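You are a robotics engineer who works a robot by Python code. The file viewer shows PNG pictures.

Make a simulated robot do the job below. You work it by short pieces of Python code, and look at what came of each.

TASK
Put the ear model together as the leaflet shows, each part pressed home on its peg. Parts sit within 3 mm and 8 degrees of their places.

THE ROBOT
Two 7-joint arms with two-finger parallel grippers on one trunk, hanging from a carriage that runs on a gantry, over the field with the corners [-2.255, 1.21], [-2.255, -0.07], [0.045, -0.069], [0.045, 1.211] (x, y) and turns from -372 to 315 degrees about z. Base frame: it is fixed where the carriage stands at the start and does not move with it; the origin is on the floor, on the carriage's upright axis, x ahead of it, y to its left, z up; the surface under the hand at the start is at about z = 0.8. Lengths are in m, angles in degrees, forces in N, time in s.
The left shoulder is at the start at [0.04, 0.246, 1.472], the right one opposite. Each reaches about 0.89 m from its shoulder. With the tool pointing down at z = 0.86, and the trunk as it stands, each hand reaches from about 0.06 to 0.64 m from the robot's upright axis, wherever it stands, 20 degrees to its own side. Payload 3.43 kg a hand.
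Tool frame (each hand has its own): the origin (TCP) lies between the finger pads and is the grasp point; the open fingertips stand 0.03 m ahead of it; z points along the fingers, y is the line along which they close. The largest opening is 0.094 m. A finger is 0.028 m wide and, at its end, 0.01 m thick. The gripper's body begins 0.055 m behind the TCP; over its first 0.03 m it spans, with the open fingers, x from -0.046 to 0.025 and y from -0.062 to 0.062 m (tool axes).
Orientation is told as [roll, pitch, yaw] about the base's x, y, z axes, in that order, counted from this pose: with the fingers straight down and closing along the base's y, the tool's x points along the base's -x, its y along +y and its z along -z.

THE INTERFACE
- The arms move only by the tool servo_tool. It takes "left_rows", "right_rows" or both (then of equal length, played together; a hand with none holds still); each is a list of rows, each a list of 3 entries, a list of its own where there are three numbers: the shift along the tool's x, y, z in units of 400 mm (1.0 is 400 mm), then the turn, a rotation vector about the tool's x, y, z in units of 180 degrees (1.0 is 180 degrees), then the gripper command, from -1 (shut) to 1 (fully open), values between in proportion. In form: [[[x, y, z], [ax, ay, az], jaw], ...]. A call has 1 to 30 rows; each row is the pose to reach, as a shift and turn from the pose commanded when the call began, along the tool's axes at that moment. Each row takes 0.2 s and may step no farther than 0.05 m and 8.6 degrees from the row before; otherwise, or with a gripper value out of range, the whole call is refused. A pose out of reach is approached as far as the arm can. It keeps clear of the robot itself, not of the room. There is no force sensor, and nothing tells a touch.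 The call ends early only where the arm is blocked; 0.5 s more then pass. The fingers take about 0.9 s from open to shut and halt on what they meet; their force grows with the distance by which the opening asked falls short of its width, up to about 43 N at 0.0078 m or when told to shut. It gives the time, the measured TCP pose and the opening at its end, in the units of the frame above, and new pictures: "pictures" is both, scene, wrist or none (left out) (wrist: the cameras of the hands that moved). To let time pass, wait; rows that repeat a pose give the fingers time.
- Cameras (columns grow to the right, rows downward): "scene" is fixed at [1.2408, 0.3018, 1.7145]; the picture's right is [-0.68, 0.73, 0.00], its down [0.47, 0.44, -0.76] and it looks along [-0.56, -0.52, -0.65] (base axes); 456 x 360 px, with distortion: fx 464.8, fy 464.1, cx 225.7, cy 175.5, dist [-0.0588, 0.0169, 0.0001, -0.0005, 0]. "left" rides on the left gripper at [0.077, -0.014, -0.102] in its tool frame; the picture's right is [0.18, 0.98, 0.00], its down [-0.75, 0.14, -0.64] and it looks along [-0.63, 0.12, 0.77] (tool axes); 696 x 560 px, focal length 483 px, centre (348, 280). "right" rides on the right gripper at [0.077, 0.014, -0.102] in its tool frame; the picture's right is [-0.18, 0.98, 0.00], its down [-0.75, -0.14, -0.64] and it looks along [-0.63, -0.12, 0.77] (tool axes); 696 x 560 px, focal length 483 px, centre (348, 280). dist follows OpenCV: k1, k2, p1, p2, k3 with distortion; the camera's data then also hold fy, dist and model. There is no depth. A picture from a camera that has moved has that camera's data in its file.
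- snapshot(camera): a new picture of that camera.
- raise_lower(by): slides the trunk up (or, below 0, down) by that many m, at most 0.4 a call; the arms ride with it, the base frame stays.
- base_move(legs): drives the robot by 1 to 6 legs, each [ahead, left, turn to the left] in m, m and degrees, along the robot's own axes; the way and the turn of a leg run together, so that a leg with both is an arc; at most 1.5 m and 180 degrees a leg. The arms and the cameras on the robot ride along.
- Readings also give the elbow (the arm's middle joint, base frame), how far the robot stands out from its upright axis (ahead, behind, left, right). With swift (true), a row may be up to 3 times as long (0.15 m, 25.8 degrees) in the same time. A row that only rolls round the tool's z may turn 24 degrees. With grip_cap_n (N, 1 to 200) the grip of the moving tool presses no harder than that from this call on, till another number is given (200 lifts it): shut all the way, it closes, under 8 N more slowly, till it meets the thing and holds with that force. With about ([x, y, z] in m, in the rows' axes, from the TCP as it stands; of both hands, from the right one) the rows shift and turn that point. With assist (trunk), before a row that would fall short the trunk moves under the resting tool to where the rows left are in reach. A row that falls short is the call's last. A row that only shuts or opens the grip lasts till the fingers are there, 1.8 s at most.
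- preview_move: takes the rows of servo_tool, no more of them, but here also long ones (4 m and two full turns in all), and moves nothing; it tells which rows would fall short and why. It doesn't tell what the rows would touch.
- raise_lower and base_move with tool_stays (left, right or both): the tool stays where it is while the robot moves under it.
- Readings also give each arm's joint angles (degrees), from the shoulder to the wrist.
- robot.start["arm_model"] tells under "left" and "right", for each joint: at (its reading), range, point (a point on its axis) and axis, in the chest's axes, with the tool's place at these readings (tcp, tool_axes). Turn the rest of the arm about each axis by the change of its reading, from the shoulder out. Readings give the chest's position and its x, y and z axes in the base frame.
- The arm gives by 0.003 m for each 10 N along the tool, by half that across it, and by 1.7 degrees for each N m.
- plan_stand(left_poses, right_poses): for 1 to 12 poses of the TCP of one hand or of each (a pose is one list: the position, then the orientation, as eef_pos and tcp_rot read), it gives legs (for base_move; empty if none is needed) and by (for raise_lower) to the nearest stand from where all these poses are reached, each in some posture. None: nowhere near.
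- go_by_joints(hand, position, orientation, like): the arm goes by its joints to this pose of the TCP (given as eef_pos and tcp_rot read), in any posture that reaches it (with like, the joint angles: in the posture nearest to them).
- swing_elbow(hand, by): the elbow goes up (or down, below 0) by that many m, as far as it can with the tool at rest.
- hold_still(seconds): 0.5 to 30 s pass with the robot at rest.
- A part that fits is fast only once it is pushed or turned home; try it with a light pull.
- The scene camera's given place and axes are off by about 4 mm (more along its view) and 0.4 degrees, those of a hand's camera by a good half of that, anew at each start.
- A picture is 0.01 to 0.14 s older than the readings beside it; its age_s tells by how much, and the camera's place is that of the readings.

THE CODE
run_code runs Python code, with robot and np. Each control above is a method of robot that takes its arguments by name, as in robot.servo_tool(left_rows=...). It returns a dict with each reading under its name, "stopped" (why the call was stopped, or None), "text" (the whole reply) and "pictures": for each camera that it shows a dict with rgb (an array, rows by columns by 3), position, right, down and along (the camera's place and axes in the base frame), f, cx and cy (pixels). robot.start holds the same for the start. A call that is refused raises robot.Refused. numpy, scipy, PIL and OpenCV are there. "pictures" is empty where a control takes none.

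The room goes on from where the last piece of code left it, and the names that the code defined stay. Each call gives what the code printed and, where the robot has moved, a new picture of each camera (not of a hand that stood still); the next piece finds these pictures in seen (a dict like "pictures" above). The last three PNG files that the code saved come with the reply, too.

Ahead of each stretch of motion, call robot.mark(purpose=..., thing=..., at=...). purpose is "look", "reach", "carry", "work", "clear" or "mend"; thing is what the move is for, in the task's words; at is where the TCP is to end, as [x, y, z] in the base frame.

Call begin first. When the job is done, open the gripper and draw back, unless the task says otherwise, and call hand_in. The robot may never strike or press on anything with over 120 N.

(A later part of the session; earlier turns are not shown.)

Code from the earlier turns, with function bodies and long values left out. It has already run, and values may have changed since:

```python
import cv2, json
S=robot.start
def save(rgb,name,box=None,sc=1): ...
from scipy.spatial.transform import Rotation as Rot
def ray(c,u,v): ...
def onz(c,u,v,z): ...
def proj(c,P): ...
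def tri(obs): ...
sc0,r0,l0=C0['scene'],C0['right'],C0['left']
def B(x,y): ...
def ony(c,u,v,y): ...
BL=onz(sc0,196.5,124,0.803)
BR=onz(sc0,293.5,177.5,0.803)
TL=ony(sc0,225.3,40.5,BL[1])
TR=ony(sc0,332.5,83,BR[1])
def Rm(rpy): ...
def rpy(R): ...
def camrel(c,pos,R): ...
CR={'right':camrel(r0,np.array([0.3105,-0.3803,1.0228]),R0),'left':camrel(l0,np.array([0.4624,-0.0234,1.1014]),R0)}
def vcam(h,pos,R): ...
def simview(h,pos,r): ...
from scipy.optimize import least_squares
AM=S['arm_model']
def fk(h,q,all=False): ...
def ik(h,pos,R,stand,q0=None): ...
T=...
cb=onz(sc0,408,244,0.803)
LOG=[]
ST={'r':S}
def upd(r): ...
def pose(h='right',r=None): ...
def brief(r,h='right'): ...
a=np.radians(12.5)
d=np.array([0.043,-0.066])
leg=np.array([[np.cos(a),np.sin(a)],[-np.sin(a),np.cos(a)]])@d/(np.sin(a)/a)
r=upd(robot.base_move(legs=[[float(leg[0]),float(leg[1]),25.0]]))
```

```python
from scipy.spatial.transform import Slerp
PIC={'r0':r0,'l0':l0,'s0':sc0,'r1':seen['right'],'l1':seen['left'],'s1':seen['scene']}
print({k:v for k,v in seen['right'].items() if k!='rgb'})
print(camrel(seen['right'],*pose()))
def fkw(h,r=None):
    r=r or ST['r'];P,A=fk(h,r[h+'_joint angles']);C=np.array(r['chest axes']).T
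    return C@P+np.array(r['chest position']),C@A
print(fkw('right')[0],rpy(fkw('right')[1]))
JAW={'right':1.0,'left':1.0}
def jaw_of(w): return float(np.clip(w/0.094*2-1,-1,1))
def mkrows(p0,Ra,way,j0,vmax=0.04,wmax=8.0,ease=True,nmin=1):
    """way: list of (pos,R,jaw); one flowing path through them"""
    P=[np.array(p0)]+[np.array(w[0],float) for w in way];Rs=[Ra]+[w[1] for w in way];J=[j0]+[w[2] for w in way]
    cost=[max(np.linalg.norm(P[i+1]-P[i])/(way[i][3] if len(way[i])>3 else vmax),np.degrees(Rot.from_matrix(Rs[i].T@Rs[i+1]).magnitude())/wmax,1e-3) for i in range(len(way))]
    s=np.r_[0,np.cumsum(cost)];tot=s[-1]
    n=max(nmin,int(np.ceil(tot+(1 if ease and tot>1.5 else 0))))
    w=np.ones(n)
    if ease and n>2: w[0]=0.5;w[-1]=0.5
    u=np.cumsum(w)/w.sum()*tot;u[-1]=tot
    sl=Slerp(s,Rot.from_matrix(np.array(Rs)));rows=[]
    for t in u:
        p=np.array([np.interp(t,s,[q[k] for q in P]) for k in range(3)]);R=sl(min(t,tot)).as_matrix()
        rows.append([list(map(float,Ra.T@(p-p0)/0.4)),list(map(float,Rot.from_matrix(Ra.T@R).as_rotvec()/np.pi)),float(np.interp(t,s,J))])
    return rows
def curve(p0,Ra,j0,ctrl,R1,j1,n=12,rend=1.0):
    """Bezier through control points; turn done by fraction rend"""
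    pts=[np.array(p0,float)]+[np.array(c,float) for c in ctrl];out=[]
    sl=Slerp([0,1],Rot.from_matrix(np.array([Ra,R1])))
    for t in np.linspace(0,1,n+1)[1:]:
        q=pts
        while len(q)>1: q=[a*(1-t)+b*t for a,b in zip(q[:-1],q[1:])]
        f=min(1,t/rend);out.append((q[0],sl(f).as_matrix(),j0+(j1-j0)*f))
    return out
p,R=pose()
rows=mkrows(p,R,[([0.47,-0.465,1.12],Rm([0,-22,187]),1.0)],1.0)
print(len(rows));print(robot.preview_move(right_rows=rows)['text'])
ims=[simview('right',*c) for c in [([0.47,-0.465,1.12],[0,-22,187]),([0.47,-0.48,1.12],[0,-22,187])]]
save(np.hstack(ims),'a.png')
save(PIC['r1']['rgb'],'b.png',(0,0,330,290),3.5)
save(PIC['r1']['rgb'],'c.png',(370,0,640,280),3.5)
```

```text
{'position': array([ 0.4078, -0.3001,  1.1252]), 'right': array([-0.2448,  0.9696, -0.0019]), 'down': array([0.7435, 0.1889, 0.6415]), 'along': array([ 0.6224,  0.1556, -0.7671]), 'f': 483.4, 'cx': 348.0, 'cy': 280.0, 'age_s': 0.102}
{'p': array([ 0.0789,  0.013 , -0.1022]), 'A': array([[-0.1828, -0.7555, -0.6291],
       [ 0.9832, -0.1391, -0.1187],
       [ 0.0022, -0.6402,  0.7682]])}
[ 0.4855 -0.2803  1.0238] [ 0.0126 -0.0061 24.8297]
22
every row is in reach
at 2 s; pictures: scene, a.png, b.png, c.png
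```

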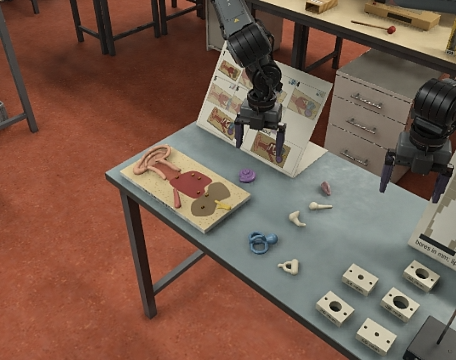

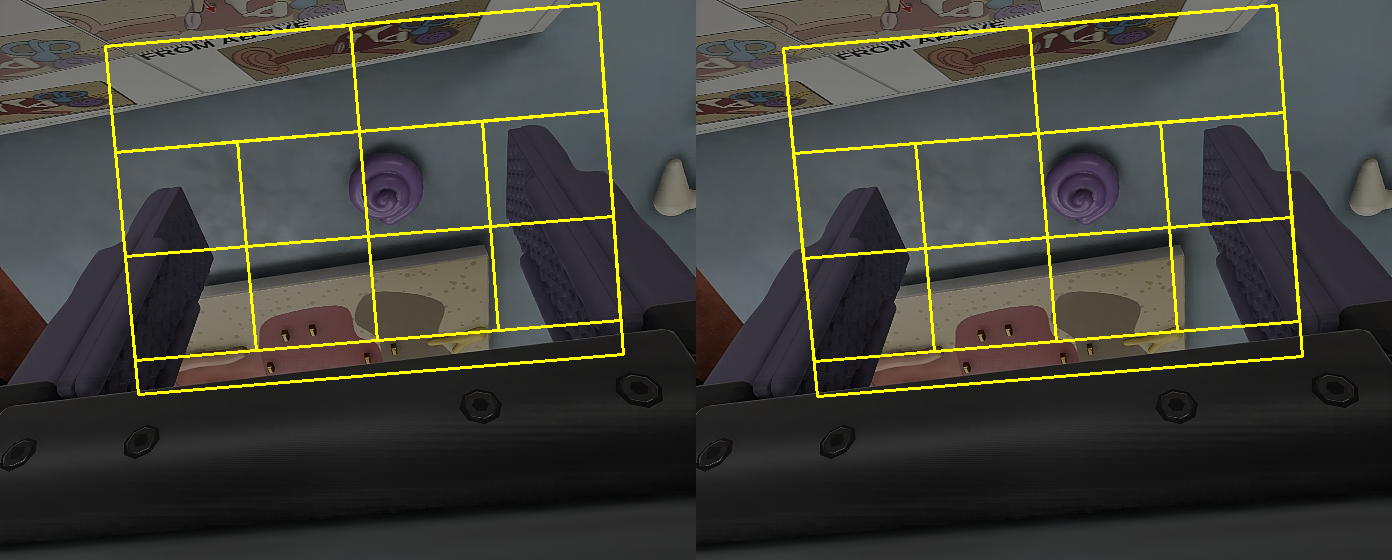

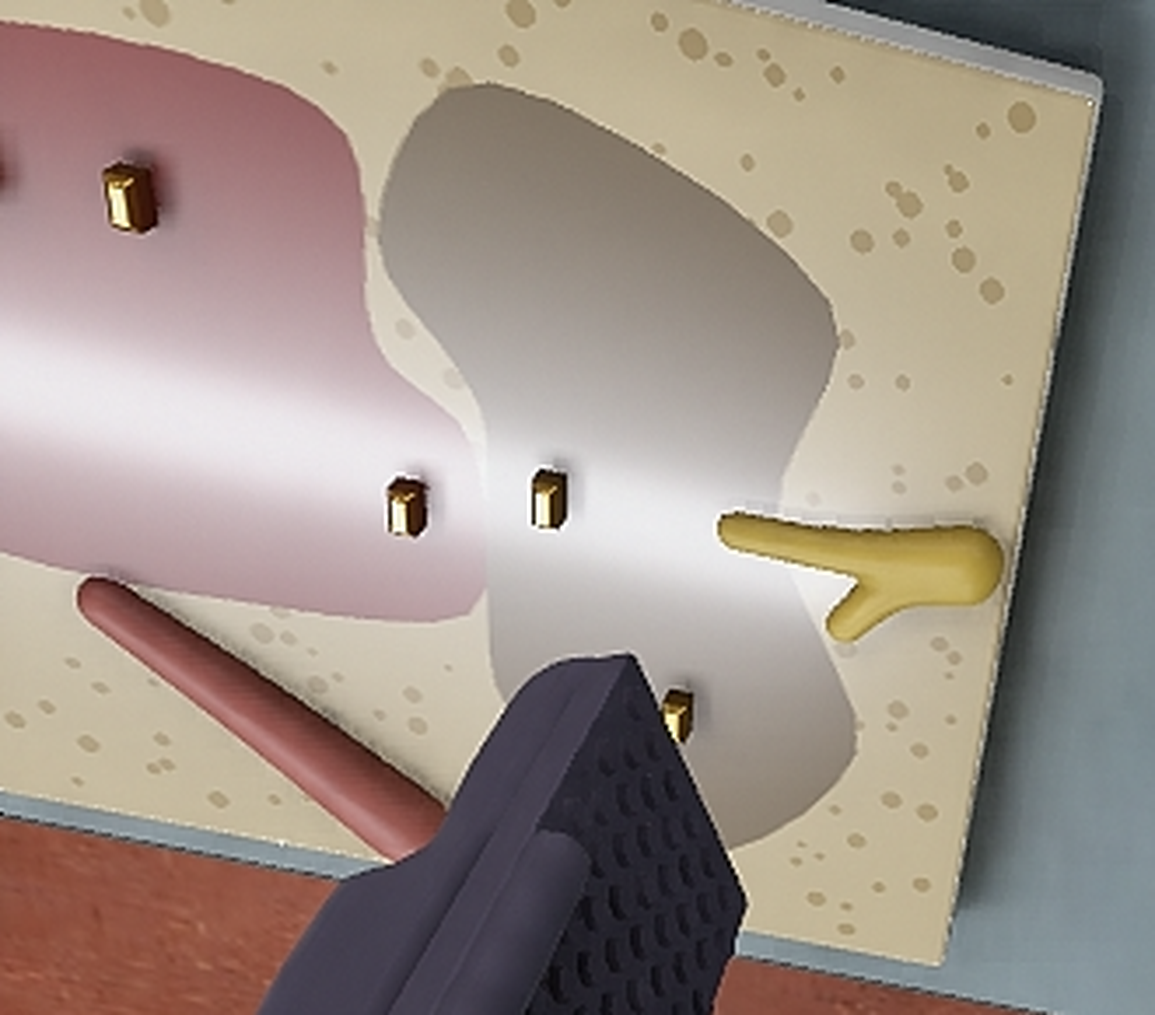

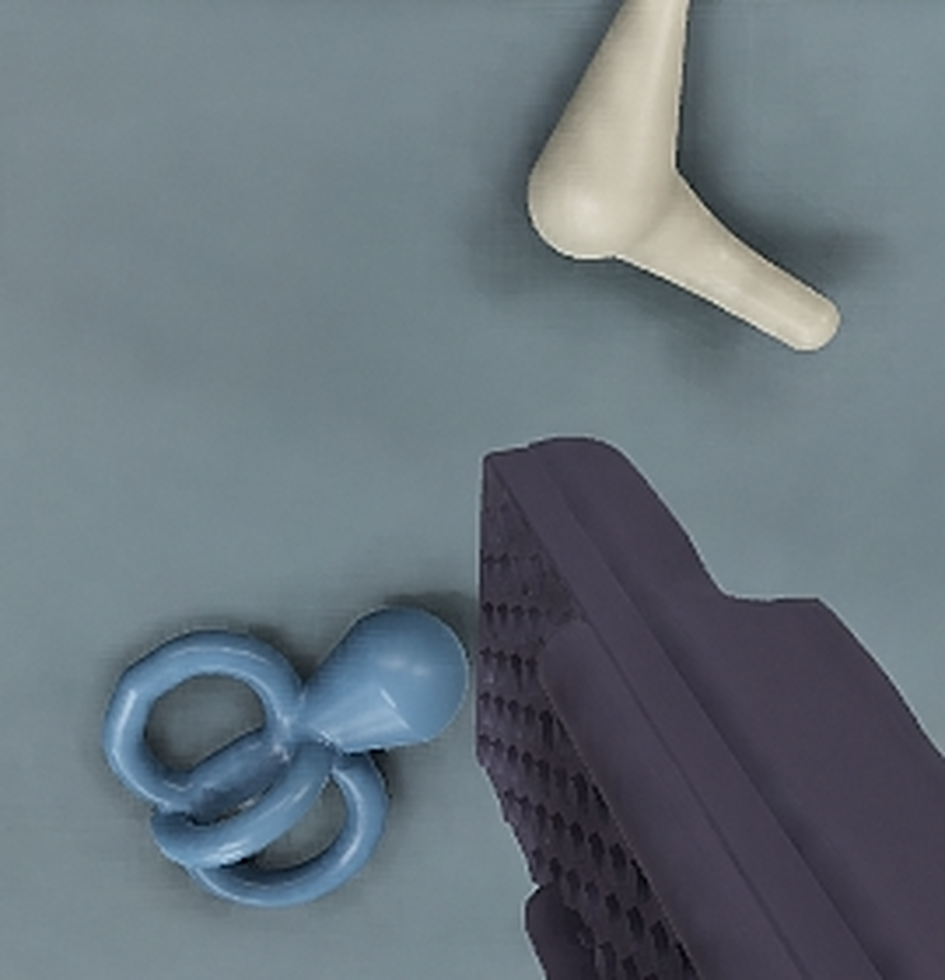

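```python
CMD={}
def go(way,h='right',pics='both',**kw):
    if h in CMD: p,R=CMD[h]
    else: p,R=pose(h)
    opt={k:kw.pop(k) for k in list(kw) if k in('vmax','wmax','ease','nmin')}
    extra=kw.pop('extra',[])
    rows=mkrows(p,R,way,JAW[h],**opt)
    for j in extra: rows.append([rows[-1][0],rows[-1][1],j])
    assert len(rows)<=30,len(rows)
    r=upd(robot.servo_tool(**{h+'_rows':rows},pictures=pics,**kw))
    CMD[h]=(np.array(way[-1][0],float),way[-1][1]);JAW[h]=rows[-1][2]
    brief(r,h);print('rows',len(rows),'err mm',((pose(h)[0]-CMD[h][0])*1000).round(1))
    if r['stopped']: print(r['text'])
    return r
CMD['right']=(np.array([0.4856,-0.2800,1.0233]),Rm([0,0,24.75]))
robot.mark(purpose='look',thing='leaflet',at=[0.47,-0.465,1.12])
r=go([([0.47,-0.465,1.12],Rm([0,-22,187]),1.0)])
PIC['r2']=r['pictures']['right'];PIC['s2']=r['pictures']['scene']
def leafview(c,a0,a1,b0,b1,ppm=3):
    ex=(BR-BL)/np.linalg.norm(BR-BL);ey=(TL+TR-BL-BR)/2;ey/=np.linalg.norm(ey)
    a,b=np.meshgrid(np.arange(a0,a1,1/ppm),np.arange(b1,b0,-1/ppm))
    P=BL+a.reshape(-1,1)/1000*ex+b.reshape(-1,1)/1000*ey
    uv=proj(c,P).astype(np.float32).reshape(*a.shape,2)
    return cv2.remap(c['rgb'],uv[...,0],uv[...,1],cv2.INTER_CUBIC)
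save(leafview(PIC['r2'],-10,430,-10,310,3.5),'a.png')
```

```text
t 6.7 stop None [0.471, -0.4655, 1.1208] [0.0, -22.0, -173.0] w 0.094 q [-5.7, 102.6, -26.3, 107.4, -74.5, 14.8, -59.1] elb [0.3529, -0.5612, 1.5294] chest [0.0435, -0.0643, 1.4717]
rows 22 err mm [ 1.  -0.5  0.8]
at 7 s; pictures: scene, right, a.png
```

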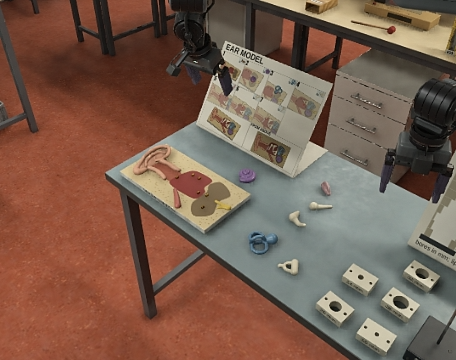

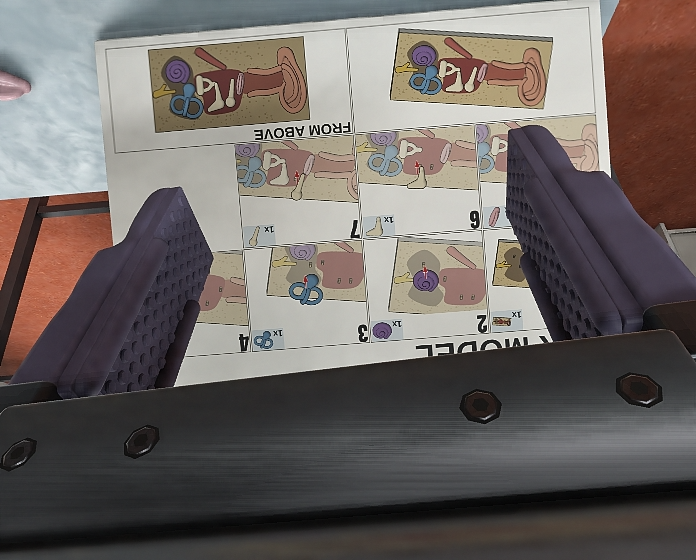

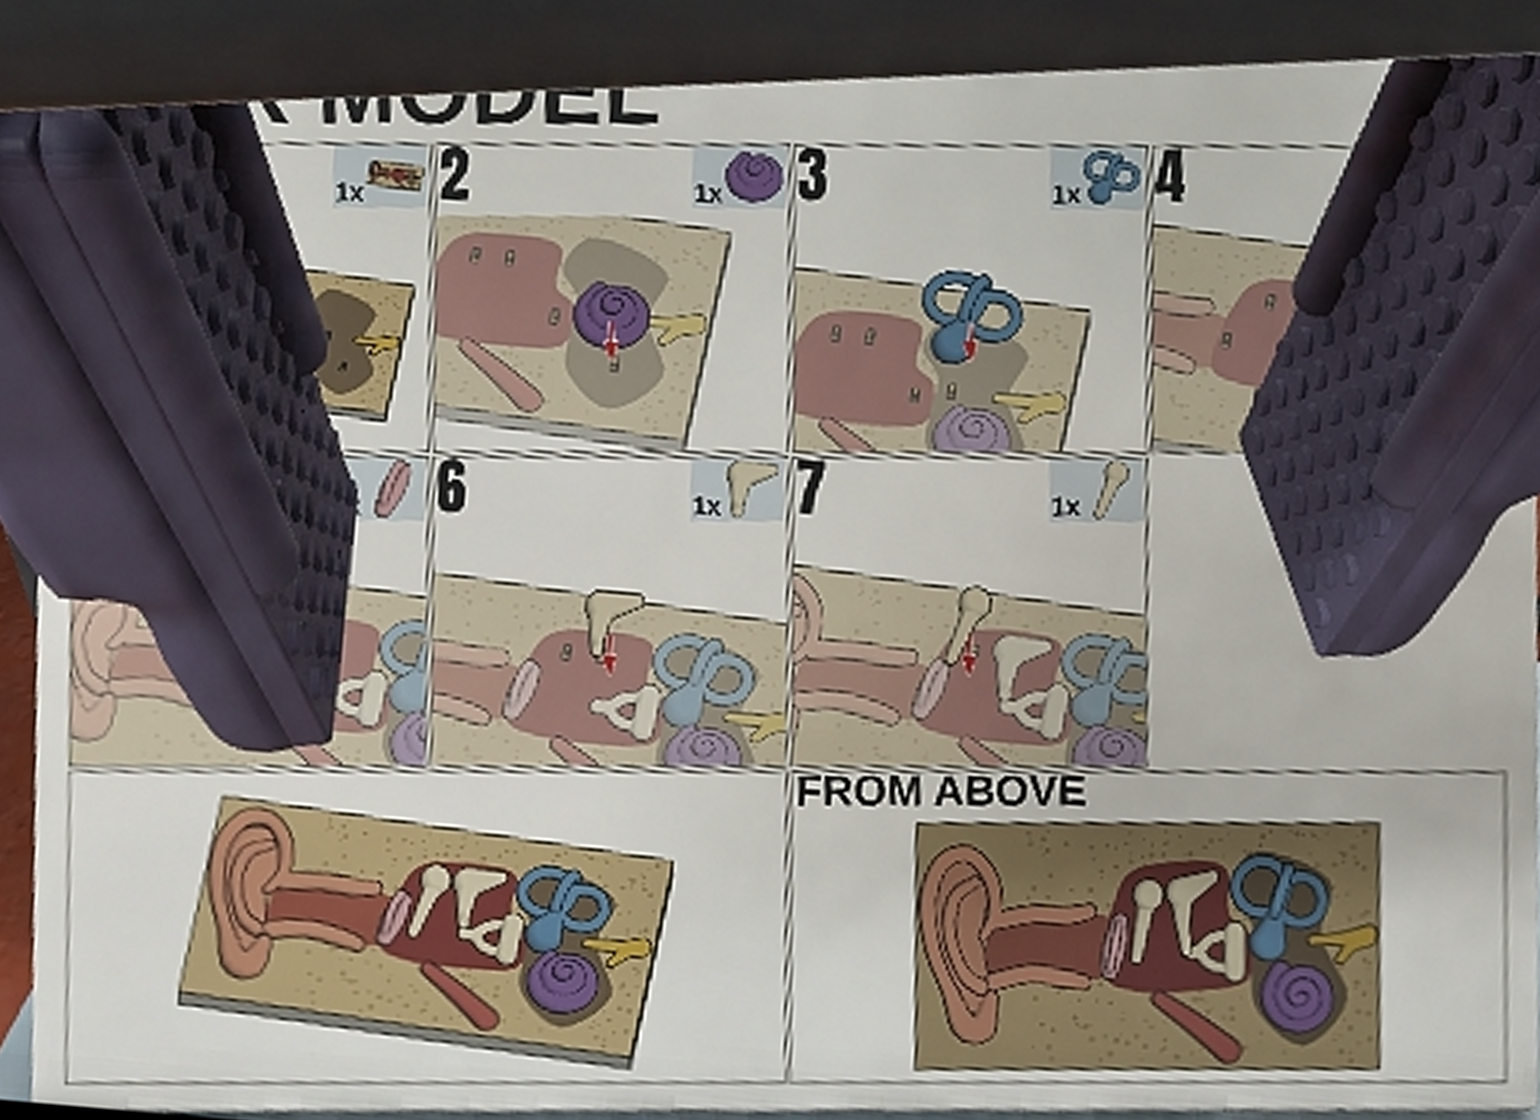

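```python
tp=[0.342,-0.362,0.915];tr=[0,-20,187]
c=vcam('right',tp,Rm(tr))
ex=(BR-BL)/np.linalg.norm(BR-BL);ey=(TL+TR-BL-BR)/2;ey/=np.linalg.norm(ey)
LP=lambda a,b:BL+a/1000*ex+b/1000*ey
print(proj(c,[LP(252,5),LP(384,5),LP(384,75),LP(252,75)]))
nrm=np.cross(ex,ey);print(nrm,[(np.array(tp)+Rm(tr)@[sx*0.014,sy*0.057,0.03]-BL)@nrm for sx in(-1,1) for sy in(-1,1)])
way=[(tp,Rm(tr),1.0)]
print(robot.preview_move(right_rows=mkrows(*CMD['right'],way,1.0))['text'])
```

```text
[[520.5876  55.7086]
 [207.3528  81.6375]
 [220.0543 247.0042]
 [535.2701 221.8104]]
[ 0.8727 -0.0042  0.4883] [np.float64(0.034567890003905866), np.float64(0.047168518219148414), np.float64(0.05266784057517935), np.float64(0.0652684687904219)]
every row is in reach
at 7 s; pictures: scene
```

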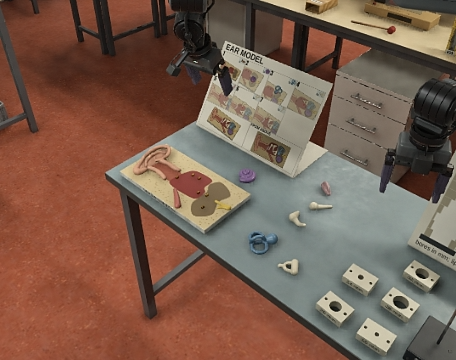

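```python
tp=[0.343,-0.367,0.915]
robot.mark(purpose='look',thing='leaflet',at=tp)
r=go([(tp,Rm(tr),1.0)])
PIC['r3']=r['pictures']['right']
save(leafview(PIC['r3'],245,392,-2,85,10),'a.png')
```

```text
t 8.7 stop None [0.3418, -0.3683, 0.9151] [0.1, -20.0, -173.0] w 0.094 q [-13.3, 68.3, -32.0, 106.0, -69.1, -22.1, -55.4] elb [0.3056, -0.5564, 1.3258] chest [0.0434, -0.0642, 1.4713]
rows 8 err mm [-1.2 -1.3  0.1]
at 9 s; pictures: scene, right, a.png
```

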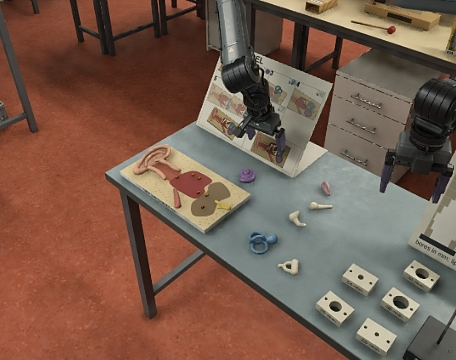

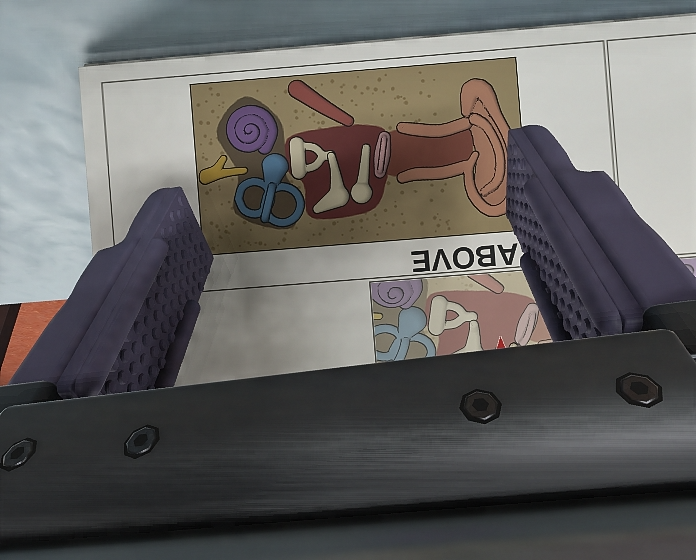

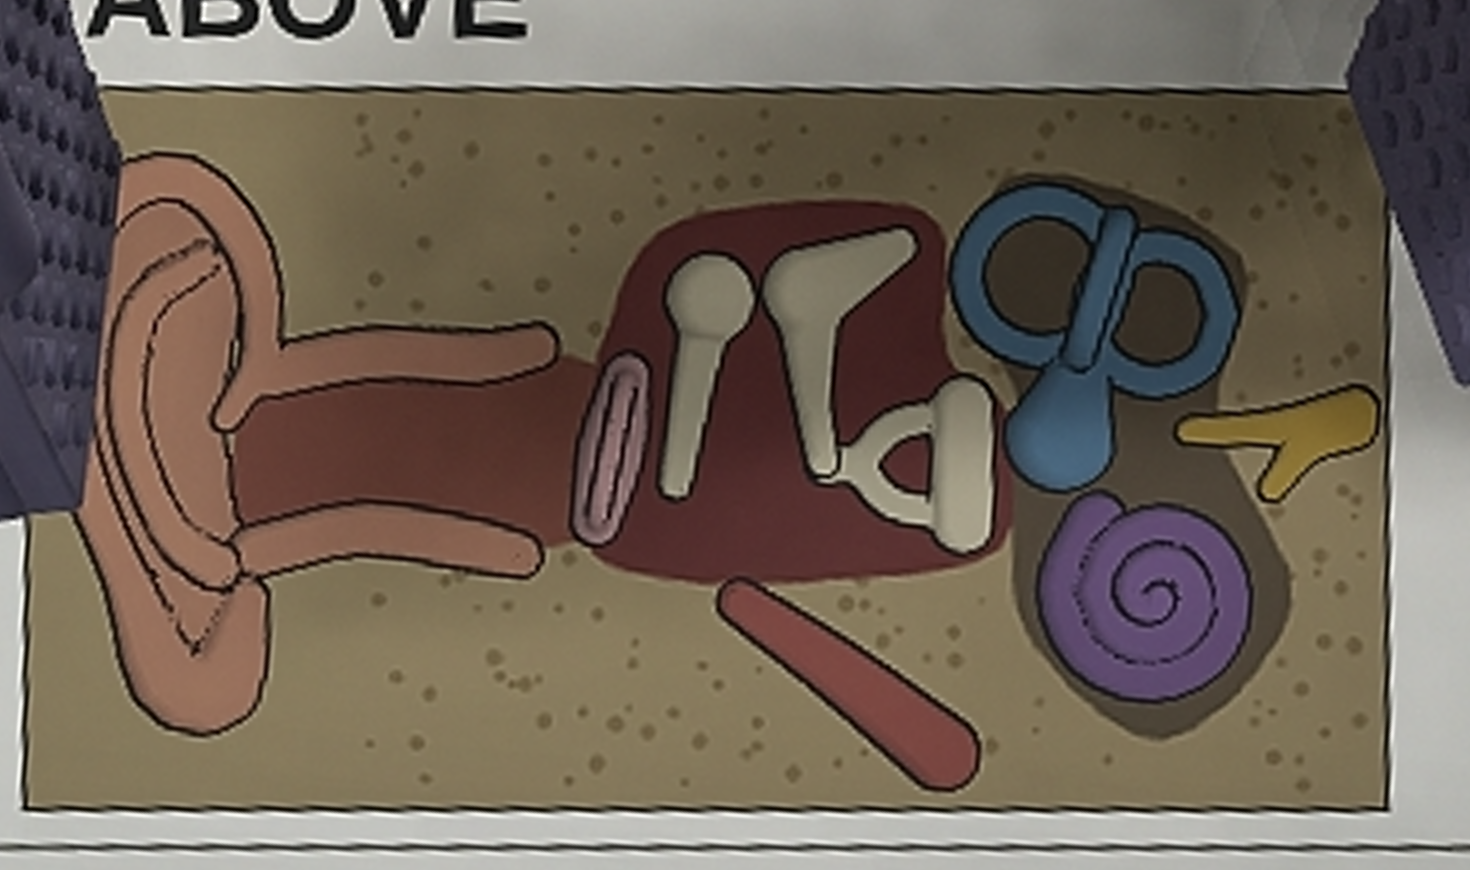

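```python
def ortho(c,z,x0,x1,y0,y1,ppm=4):
    # picture right = +y, picture down = +x (as on the leaflet)
    yy,xx=np.meshgrid(y0+(np.arange(int(round((y1-y0)*1000*ppm)))+.5)/ppm/1000,x0+(np.arange(int(round((x1-x0)*1000*ppm)))+.5)/ppm/1000)
    P=np.c_[xx.ravel(),yy.ravel(),np.full(xx.size,z)]
    uv=proj(c,P).astype(np.float32).reshape(*xx.shape,2)
    return cv2.remap(c['rgb'],uv[...,0],uv[...,1],cv2.INTER_CUBIC)
pairs=[((180+1027/3.5,130+467/3.5),(1021/3.5,117/3.5)),((180+797/3.5,130+507/3.5),(693/3.5,44/3.5)),((180+873/3.5,130+574/3.5),(779/3.5,223/3.5)),((180+1028/3.5,130+560/3.5),(991/3.5,290/3.5)),((180+683/3.5,130+529/3.5),(522/3.5,12/3.5))]
for a,b in pairs: print(tri([(PIC['r0'],a[0]-.5,a[1]-.5),(PIC['r1'],b[0]-.5,b[1]-.5)]))
save(ortho(PIC['r0'],0.814,0.465,0.675,-0.56,-0.29,5),'a.png')
save(ortho(PIC['r1'],0.814,0.465,0.675,-0.56,-0.29,5),'b.png')
```

```text
(array([ 0.4809, -0.314 ,  0.8282]), [array([-1.3,  0.7]), array([ 1.9, -0.3])])
(array([ 0.4833, -0.3656,  0.8279]), [array([-1.1,  0.7]), array([ 1.9, -0.3])])
(array([ 0.5066, -0.3502,  0.8283]), [array([-1.1,  0.7]), array([ 1.8, -0.4])])
(array([ 0.5087, -0.3143,  0.8285]), [array([-1.1,  0.6]), array([ 1.8, -0.3])])
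(array([ 0.4856, -0.392 ,  0.8271]), [array([-0.8,  0.6]), array([ 1.5, -0.3])])
at 9 s; pictures: a.png, b.png
```

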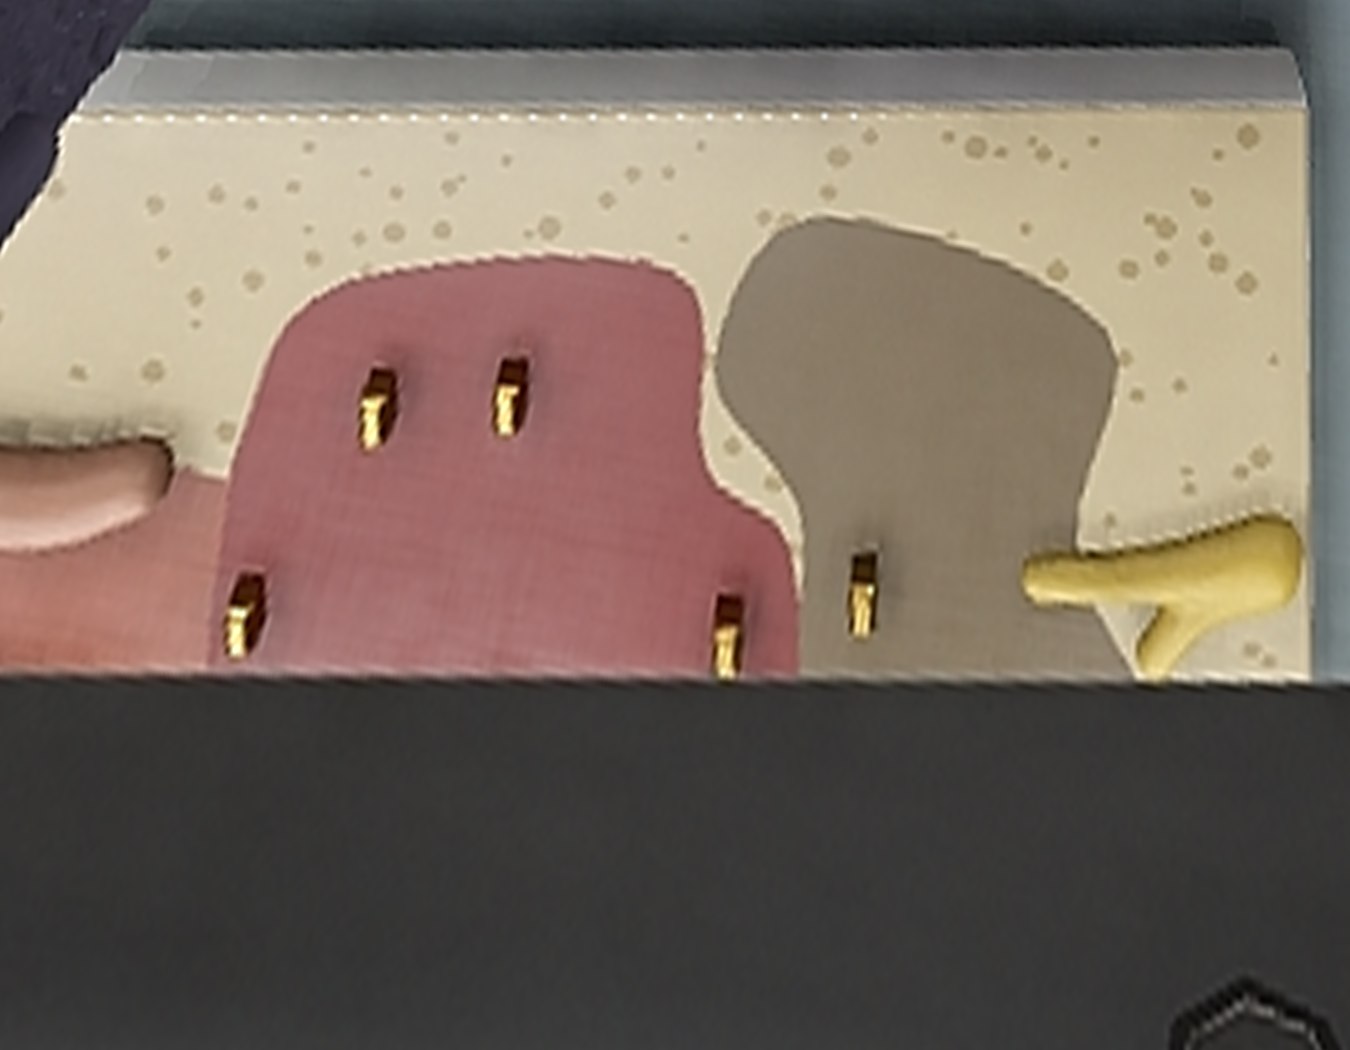

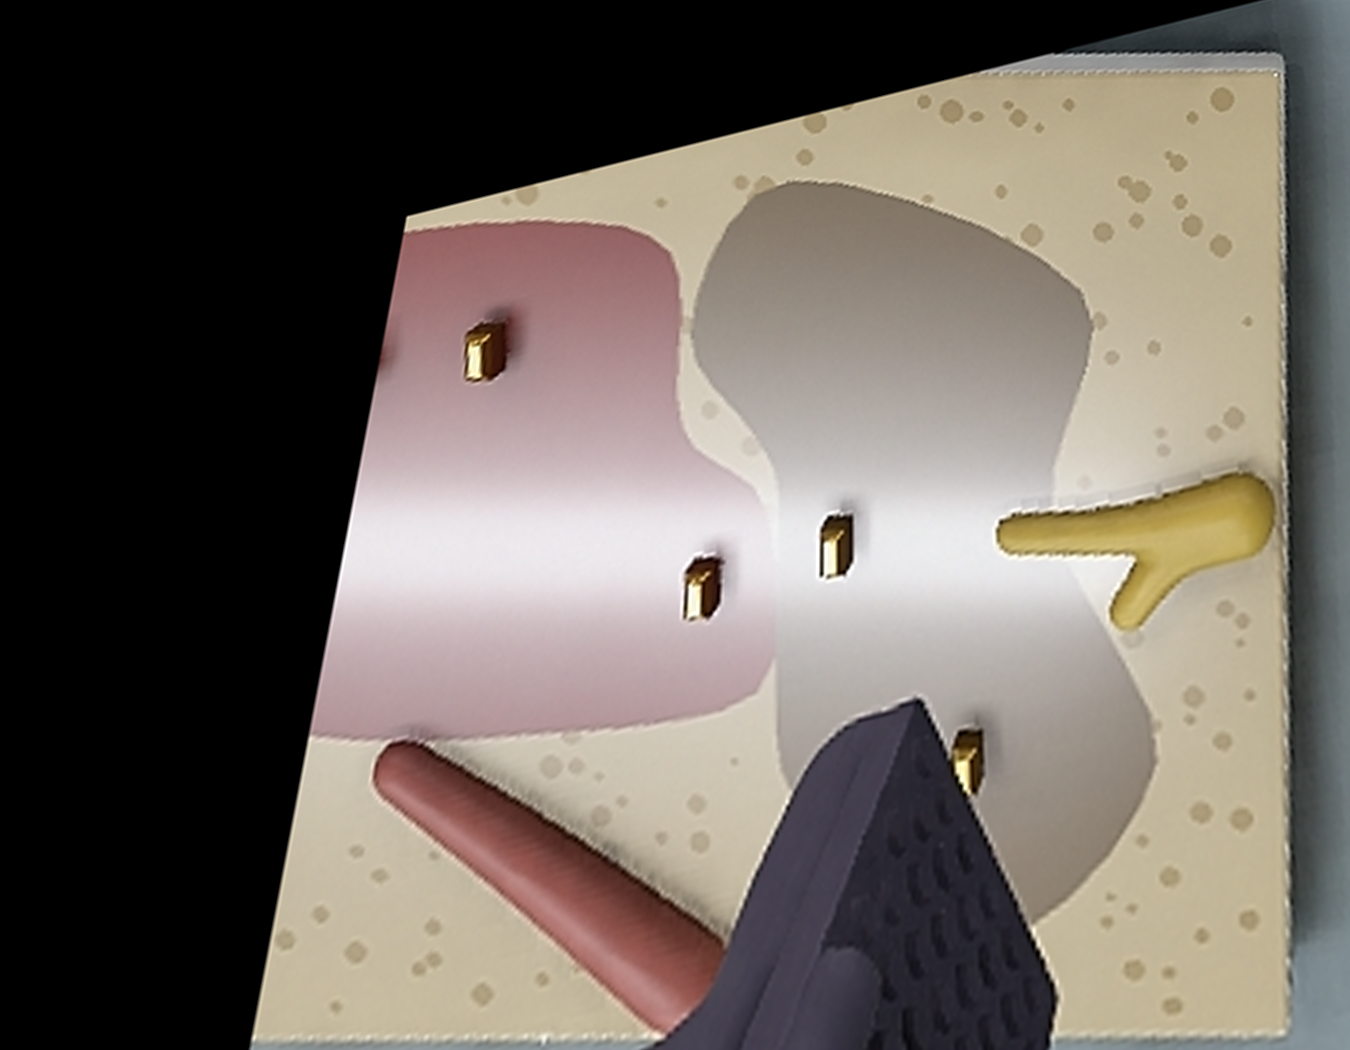

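```python
REC={'r0':S,'r1':LOG[0],'r2':LOG[1],'r3':LOG[2]}
for k,rr in REC.items():
    c=PIC[k];p,R=pose('right',rr);pf,Rf=fkw('right',rr)
    cr=camrel(c,pf,Rf)
    print(k,'read',p,'fk',pf,'chest',rr['chest position'],'cam in fk tool',cr['p']*1000,Rot.from_matrix(cr['A']@CR['right']['A'].T).as_rotvec(degrees=True),'rot read-fk',Rot.from_matrix(R@Rf.T).as_rotvec(degrees=True))
s1=robot.snapshot(camera='right');s2=robot.snapshot(camera='right')
print(s1.keys());print(s1['text'])
for s in(s1,s2): print(s['pictures']['right']['position'],s['pictures']['right']['along'])
print(PIC['r3']['position'],np.abs(s1['pictures']['right']['rgb'].astype(int)-s2['pictures']['right']['rgb']).mean())
save(PIC['r1']['rgb'],'a.png',(40,170,240,410),4.5)
save(PIC['r2']['rgb'],'b.png',(480,110,696,350),4.5)
```

```text
r0 read [ 0.311  -0.382   1.0233] fk [ 0.3106 -0.3802  1.0228] chest [-0.0003, 0.0001, 1.4717] cam in fk tool [  76.8393   13.8539 -103.2593] [ 0.0169  0.0128 -0.0055] rot read-fk [-0.0169  0.0128  0.0055]
r1 read [ 0.4851 -0.2789  1.0231] fk [ 0.4855 -0.2803  1.0238] chest [0.0437, -0.0657, 1.4727] cam in fk tool [  78.804    14.7083 -101.4427] [0.1616 0.1451 0.0471] rot read-fk [ 0.0279 -0.0905 -0.1297]
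r2 read [ 0.471  -0.4655  1.1208] fk [ 0.4708 -0.4639  1.1216] chest [0.0435, -0.0643, 1.4717] cam in fk tool [  75.9599   15.4139 -100.8124] [ 0.0365  0.0636 -0.004 ] rot read-fk [-0.0388  0.1368  0.0098]
r3 read [ 0.3418 -0.3683  0.9151] fk [ 0.3426 -0.3669  0.9152] chest [0.0434, -0.0642, 1.4713] cam in fk tool [  76.3539   16.2827 -100.4228] [0.0524 0.0413 0.0493] rot read-fk [ 0.0304 -0.0014 -0.0132]
dict_keys(['stopped', 'text', 'taken', 'pictures'])
taken
[ 0.4499 -0.3699  0.9835] [-0.8635  0.0119 -0.5042]
[ 0.4499 -0.3699  0.9835] [-0.8635  0.0119 -0.5042]
[ 0.4499 -0.3699  0.9835] 12.298351977285167
at 9 s; pictures: a.png, b.png
```

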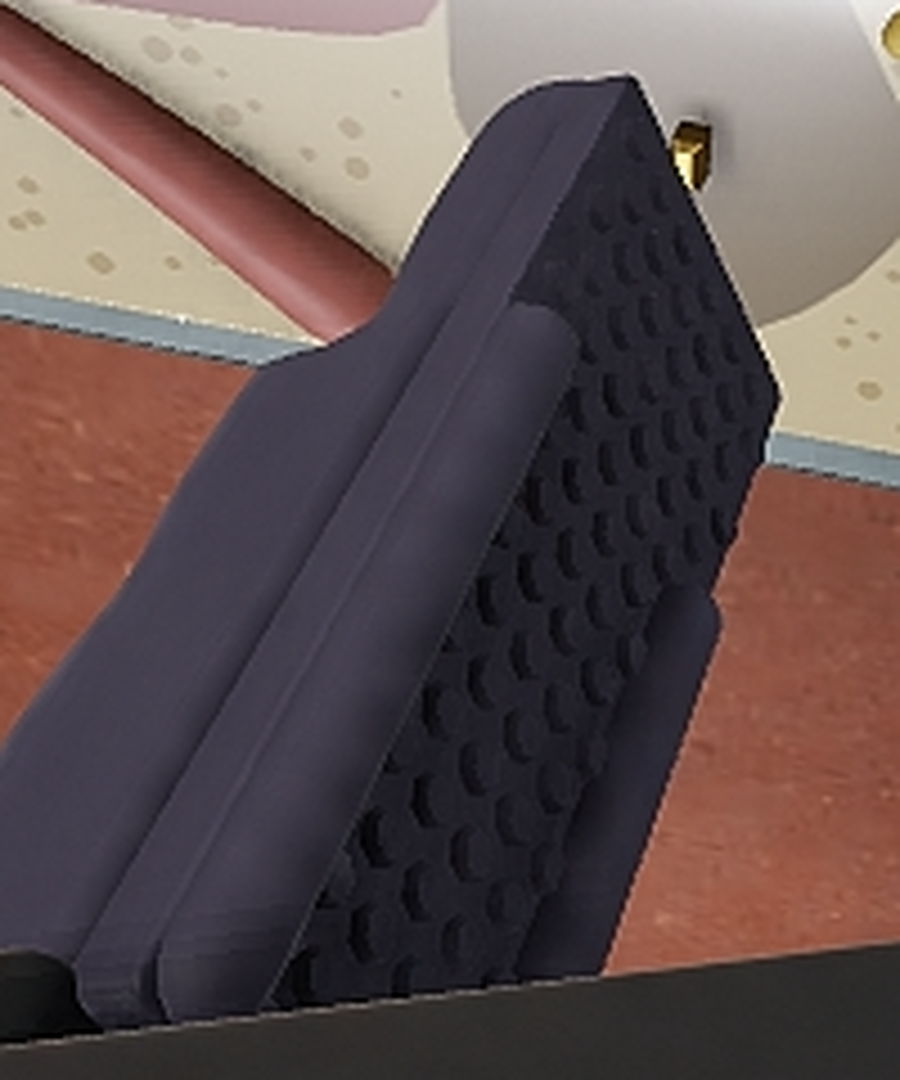

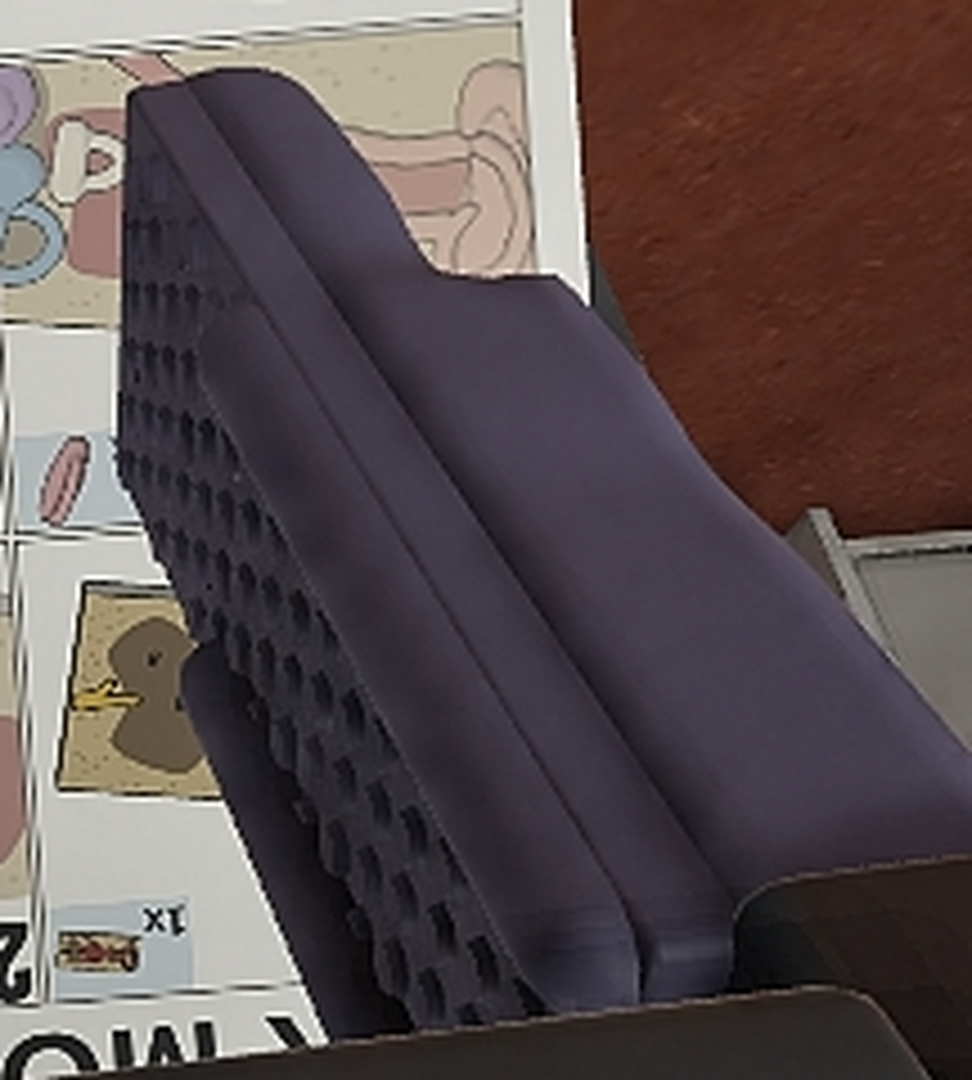

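```python
def gray(im):
    g=cv2.cvtColor(im,cv2.COLOR_RGB2GRAY).astype(np.float32);g=np.log(g+10)
    return cv2.GaussianBlur(g,(0,0),1.5)-cv2.GaussianBlur(g,(0,0),12)
def match(A,Bm,pts,w=30,s=25,thr=0.7):
    out=[]
    for (x,y) in pts:
        x=int(x);y=int(y)
        if min(x,y)<w+s or x+w+s>=A.shape[1] or y+w+s>=A.shape[0]: out.append(None);continue
        t=A[y-w:y+w+1,x-w:x+w+1];R=cv2.matchTemplate(Bm[y-w-s:y+w+s+1,x-w-s:x+w+s+1],t,cv2.TM_CCOEFF_NORMED)
        _,m,_,(i,j)=cv2.minMaxLoc(R)
        if m<thr or i in(0,2*s) or j in (0,2*s): out.append(None);continue
        dx=(R[j,i-1]-R[j,i+1])/(2*(R[j,i-1]-2*R[j,i]+R[j,i+1]));dy=(R[j-1,i]-R[j+1,i])/(2*(R[j-1,i]-2*R[j,i]+R[j+1,i]))
        out.append((x+i-s+dx,y+j-s+dy,m))
    return out
PIC['s2'].keys()
ims=[leafview(PIC[k],130,440,-15,170,3) for k in('r0','r2','r3','s2')]
save(np.vstack([np.hstack(ims[:2]),np.hstack(ims[2:])]),'a.png',None,0.85)
```

```text
at 9 s; pictures: a.png
```

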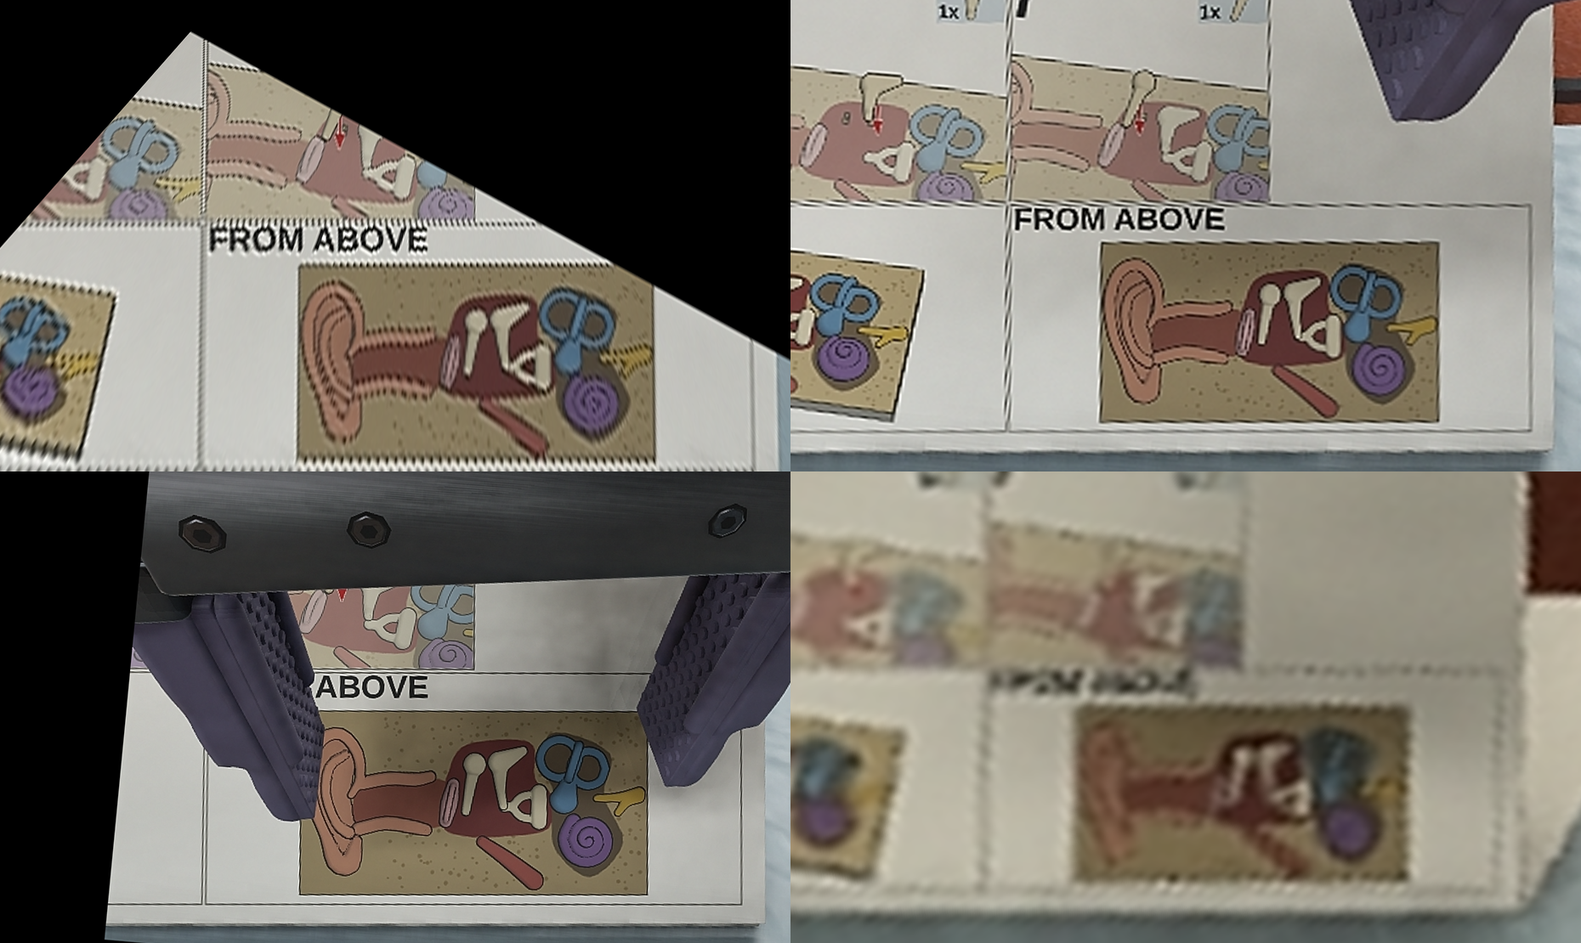

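```python
def ecc(A,Bm,H0,mask,sig=2,mode=cv2.MOTION_HOMOGRAPHY):
    """H maps A px -> B px; mask in A"""
    H=np.array(H0,float)
    for sg in (sig*3,sig*1.7,sig):
        f=lambda im:(lambda g:cv2.GaussianBlur(g,(0,0),sg)-cv2.GaussianBlur(g,(0,0),sg*5))(np.log(cv2.cvtColor(im,cv2.COLOR_RGB2GRAY).astype(np.float32)+20))
        W=cv2.warpPerspective(Bm,H,(A.shape[1],A.shape[0]),flags=cv2.WARP_INVERSE_MAP|cv2.INTER_CUBIC)
        D=np.eye(3,dtype=np.float32) if mode==cv2.MOTION_HOMOGRAPHY else np.eye(3,dtype=np.float32)[:2]
        cc,D=cv2.findTransformECC(f(W),f(A),D,mode,(3,100,1e-6),mask,1)
        if D.shape[0]==2: D=np.vstack([D,[0,0,1]])
        H=H@np.linalg.inv(D)
    return H/H[2,2],cc
def Hp(H,p):
    p=np.atleast_2d(p);q=np.c_[p,np.ones(len(p))]@H.T;return q[:,:2]/q[:,2:]
OBS=[]  # (picture, point name, u, v, sigma)
V={k:leafview(PIC[k],130,440,-15,170,3) for k in('r0','r2','r3','s2')}
cor={'r2':[(1101-790.5,242),(1438-790.5,242),(1438-790.5,421),(1101-790.5,421)],'r0':[(299,264),(654,263),(657,458),(299,461)],'r3':[(302,711-471.5),(648,712-471.5),(647,895-471.5),(299,895-471.5)],'s2':[(1078-790.5,706-471.5),(1410-790.5,706-471.5),(1408-790.5,881-471.5),(1076-790.5,882-471.5)]}
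cor={k:np.array(v,np.float32)/0.85 for k,v in cor.items()}
def l2w(p): return np.array([LP(130+x/3,170-y/3) for x,y in p])
regs={'r0':[(250,245),(690,245),(780,330),(880,400),(880,500),(250,500)],'r3':[(410,150),(720,150),(720,390),(890,400),(890,520),(250,520),(250,440),(410,440)],'s2':[(130,100),(600,100),(600,230),(880,230),(880,520),(130,520)]}
pts={'a':(400,310),'b':(700,310),'c':(730,480),'d':(400,480),'e':(550,400)}
for n,p in pts.items(): OBS.append(('r2','L'+n,*proj(PIC['r2'],l2w([p]))[0],0.3))
for k in('r0','r3','s2'):
    m=np.zeros(V['r2'].shape[:2],np.uint8);cv2.fillPoly(m,[np.array(regs[k])],255)
    H,cc=ecc(V['r2'],V[k],cv2.getPerspectiveTransform(cor['r2'],cor[k]),m,2 if k!='s2' else 4);print(k,cc)
    for n,p in pts.items(): OBS.append((k,'L'+n,*proj(PIC[k],l2w(Hp(H,p)))[0],0.35))
# board
VB={k:ortho(PIC[k],0.825,0.465,0.675,-0.56,-0.29,4) for k in('r0','r1','s2')}
save(np.hstack([VB['r0'],VB['s2']]),'a.png',None,0.7);save(VB['r1'],'b.png',None,0.7)
```

```text
r0 0.8340142283913837
r3 0.967909620901041
s2 0.8969721287719095
at 9 s; pictures: a.png, b.png
```

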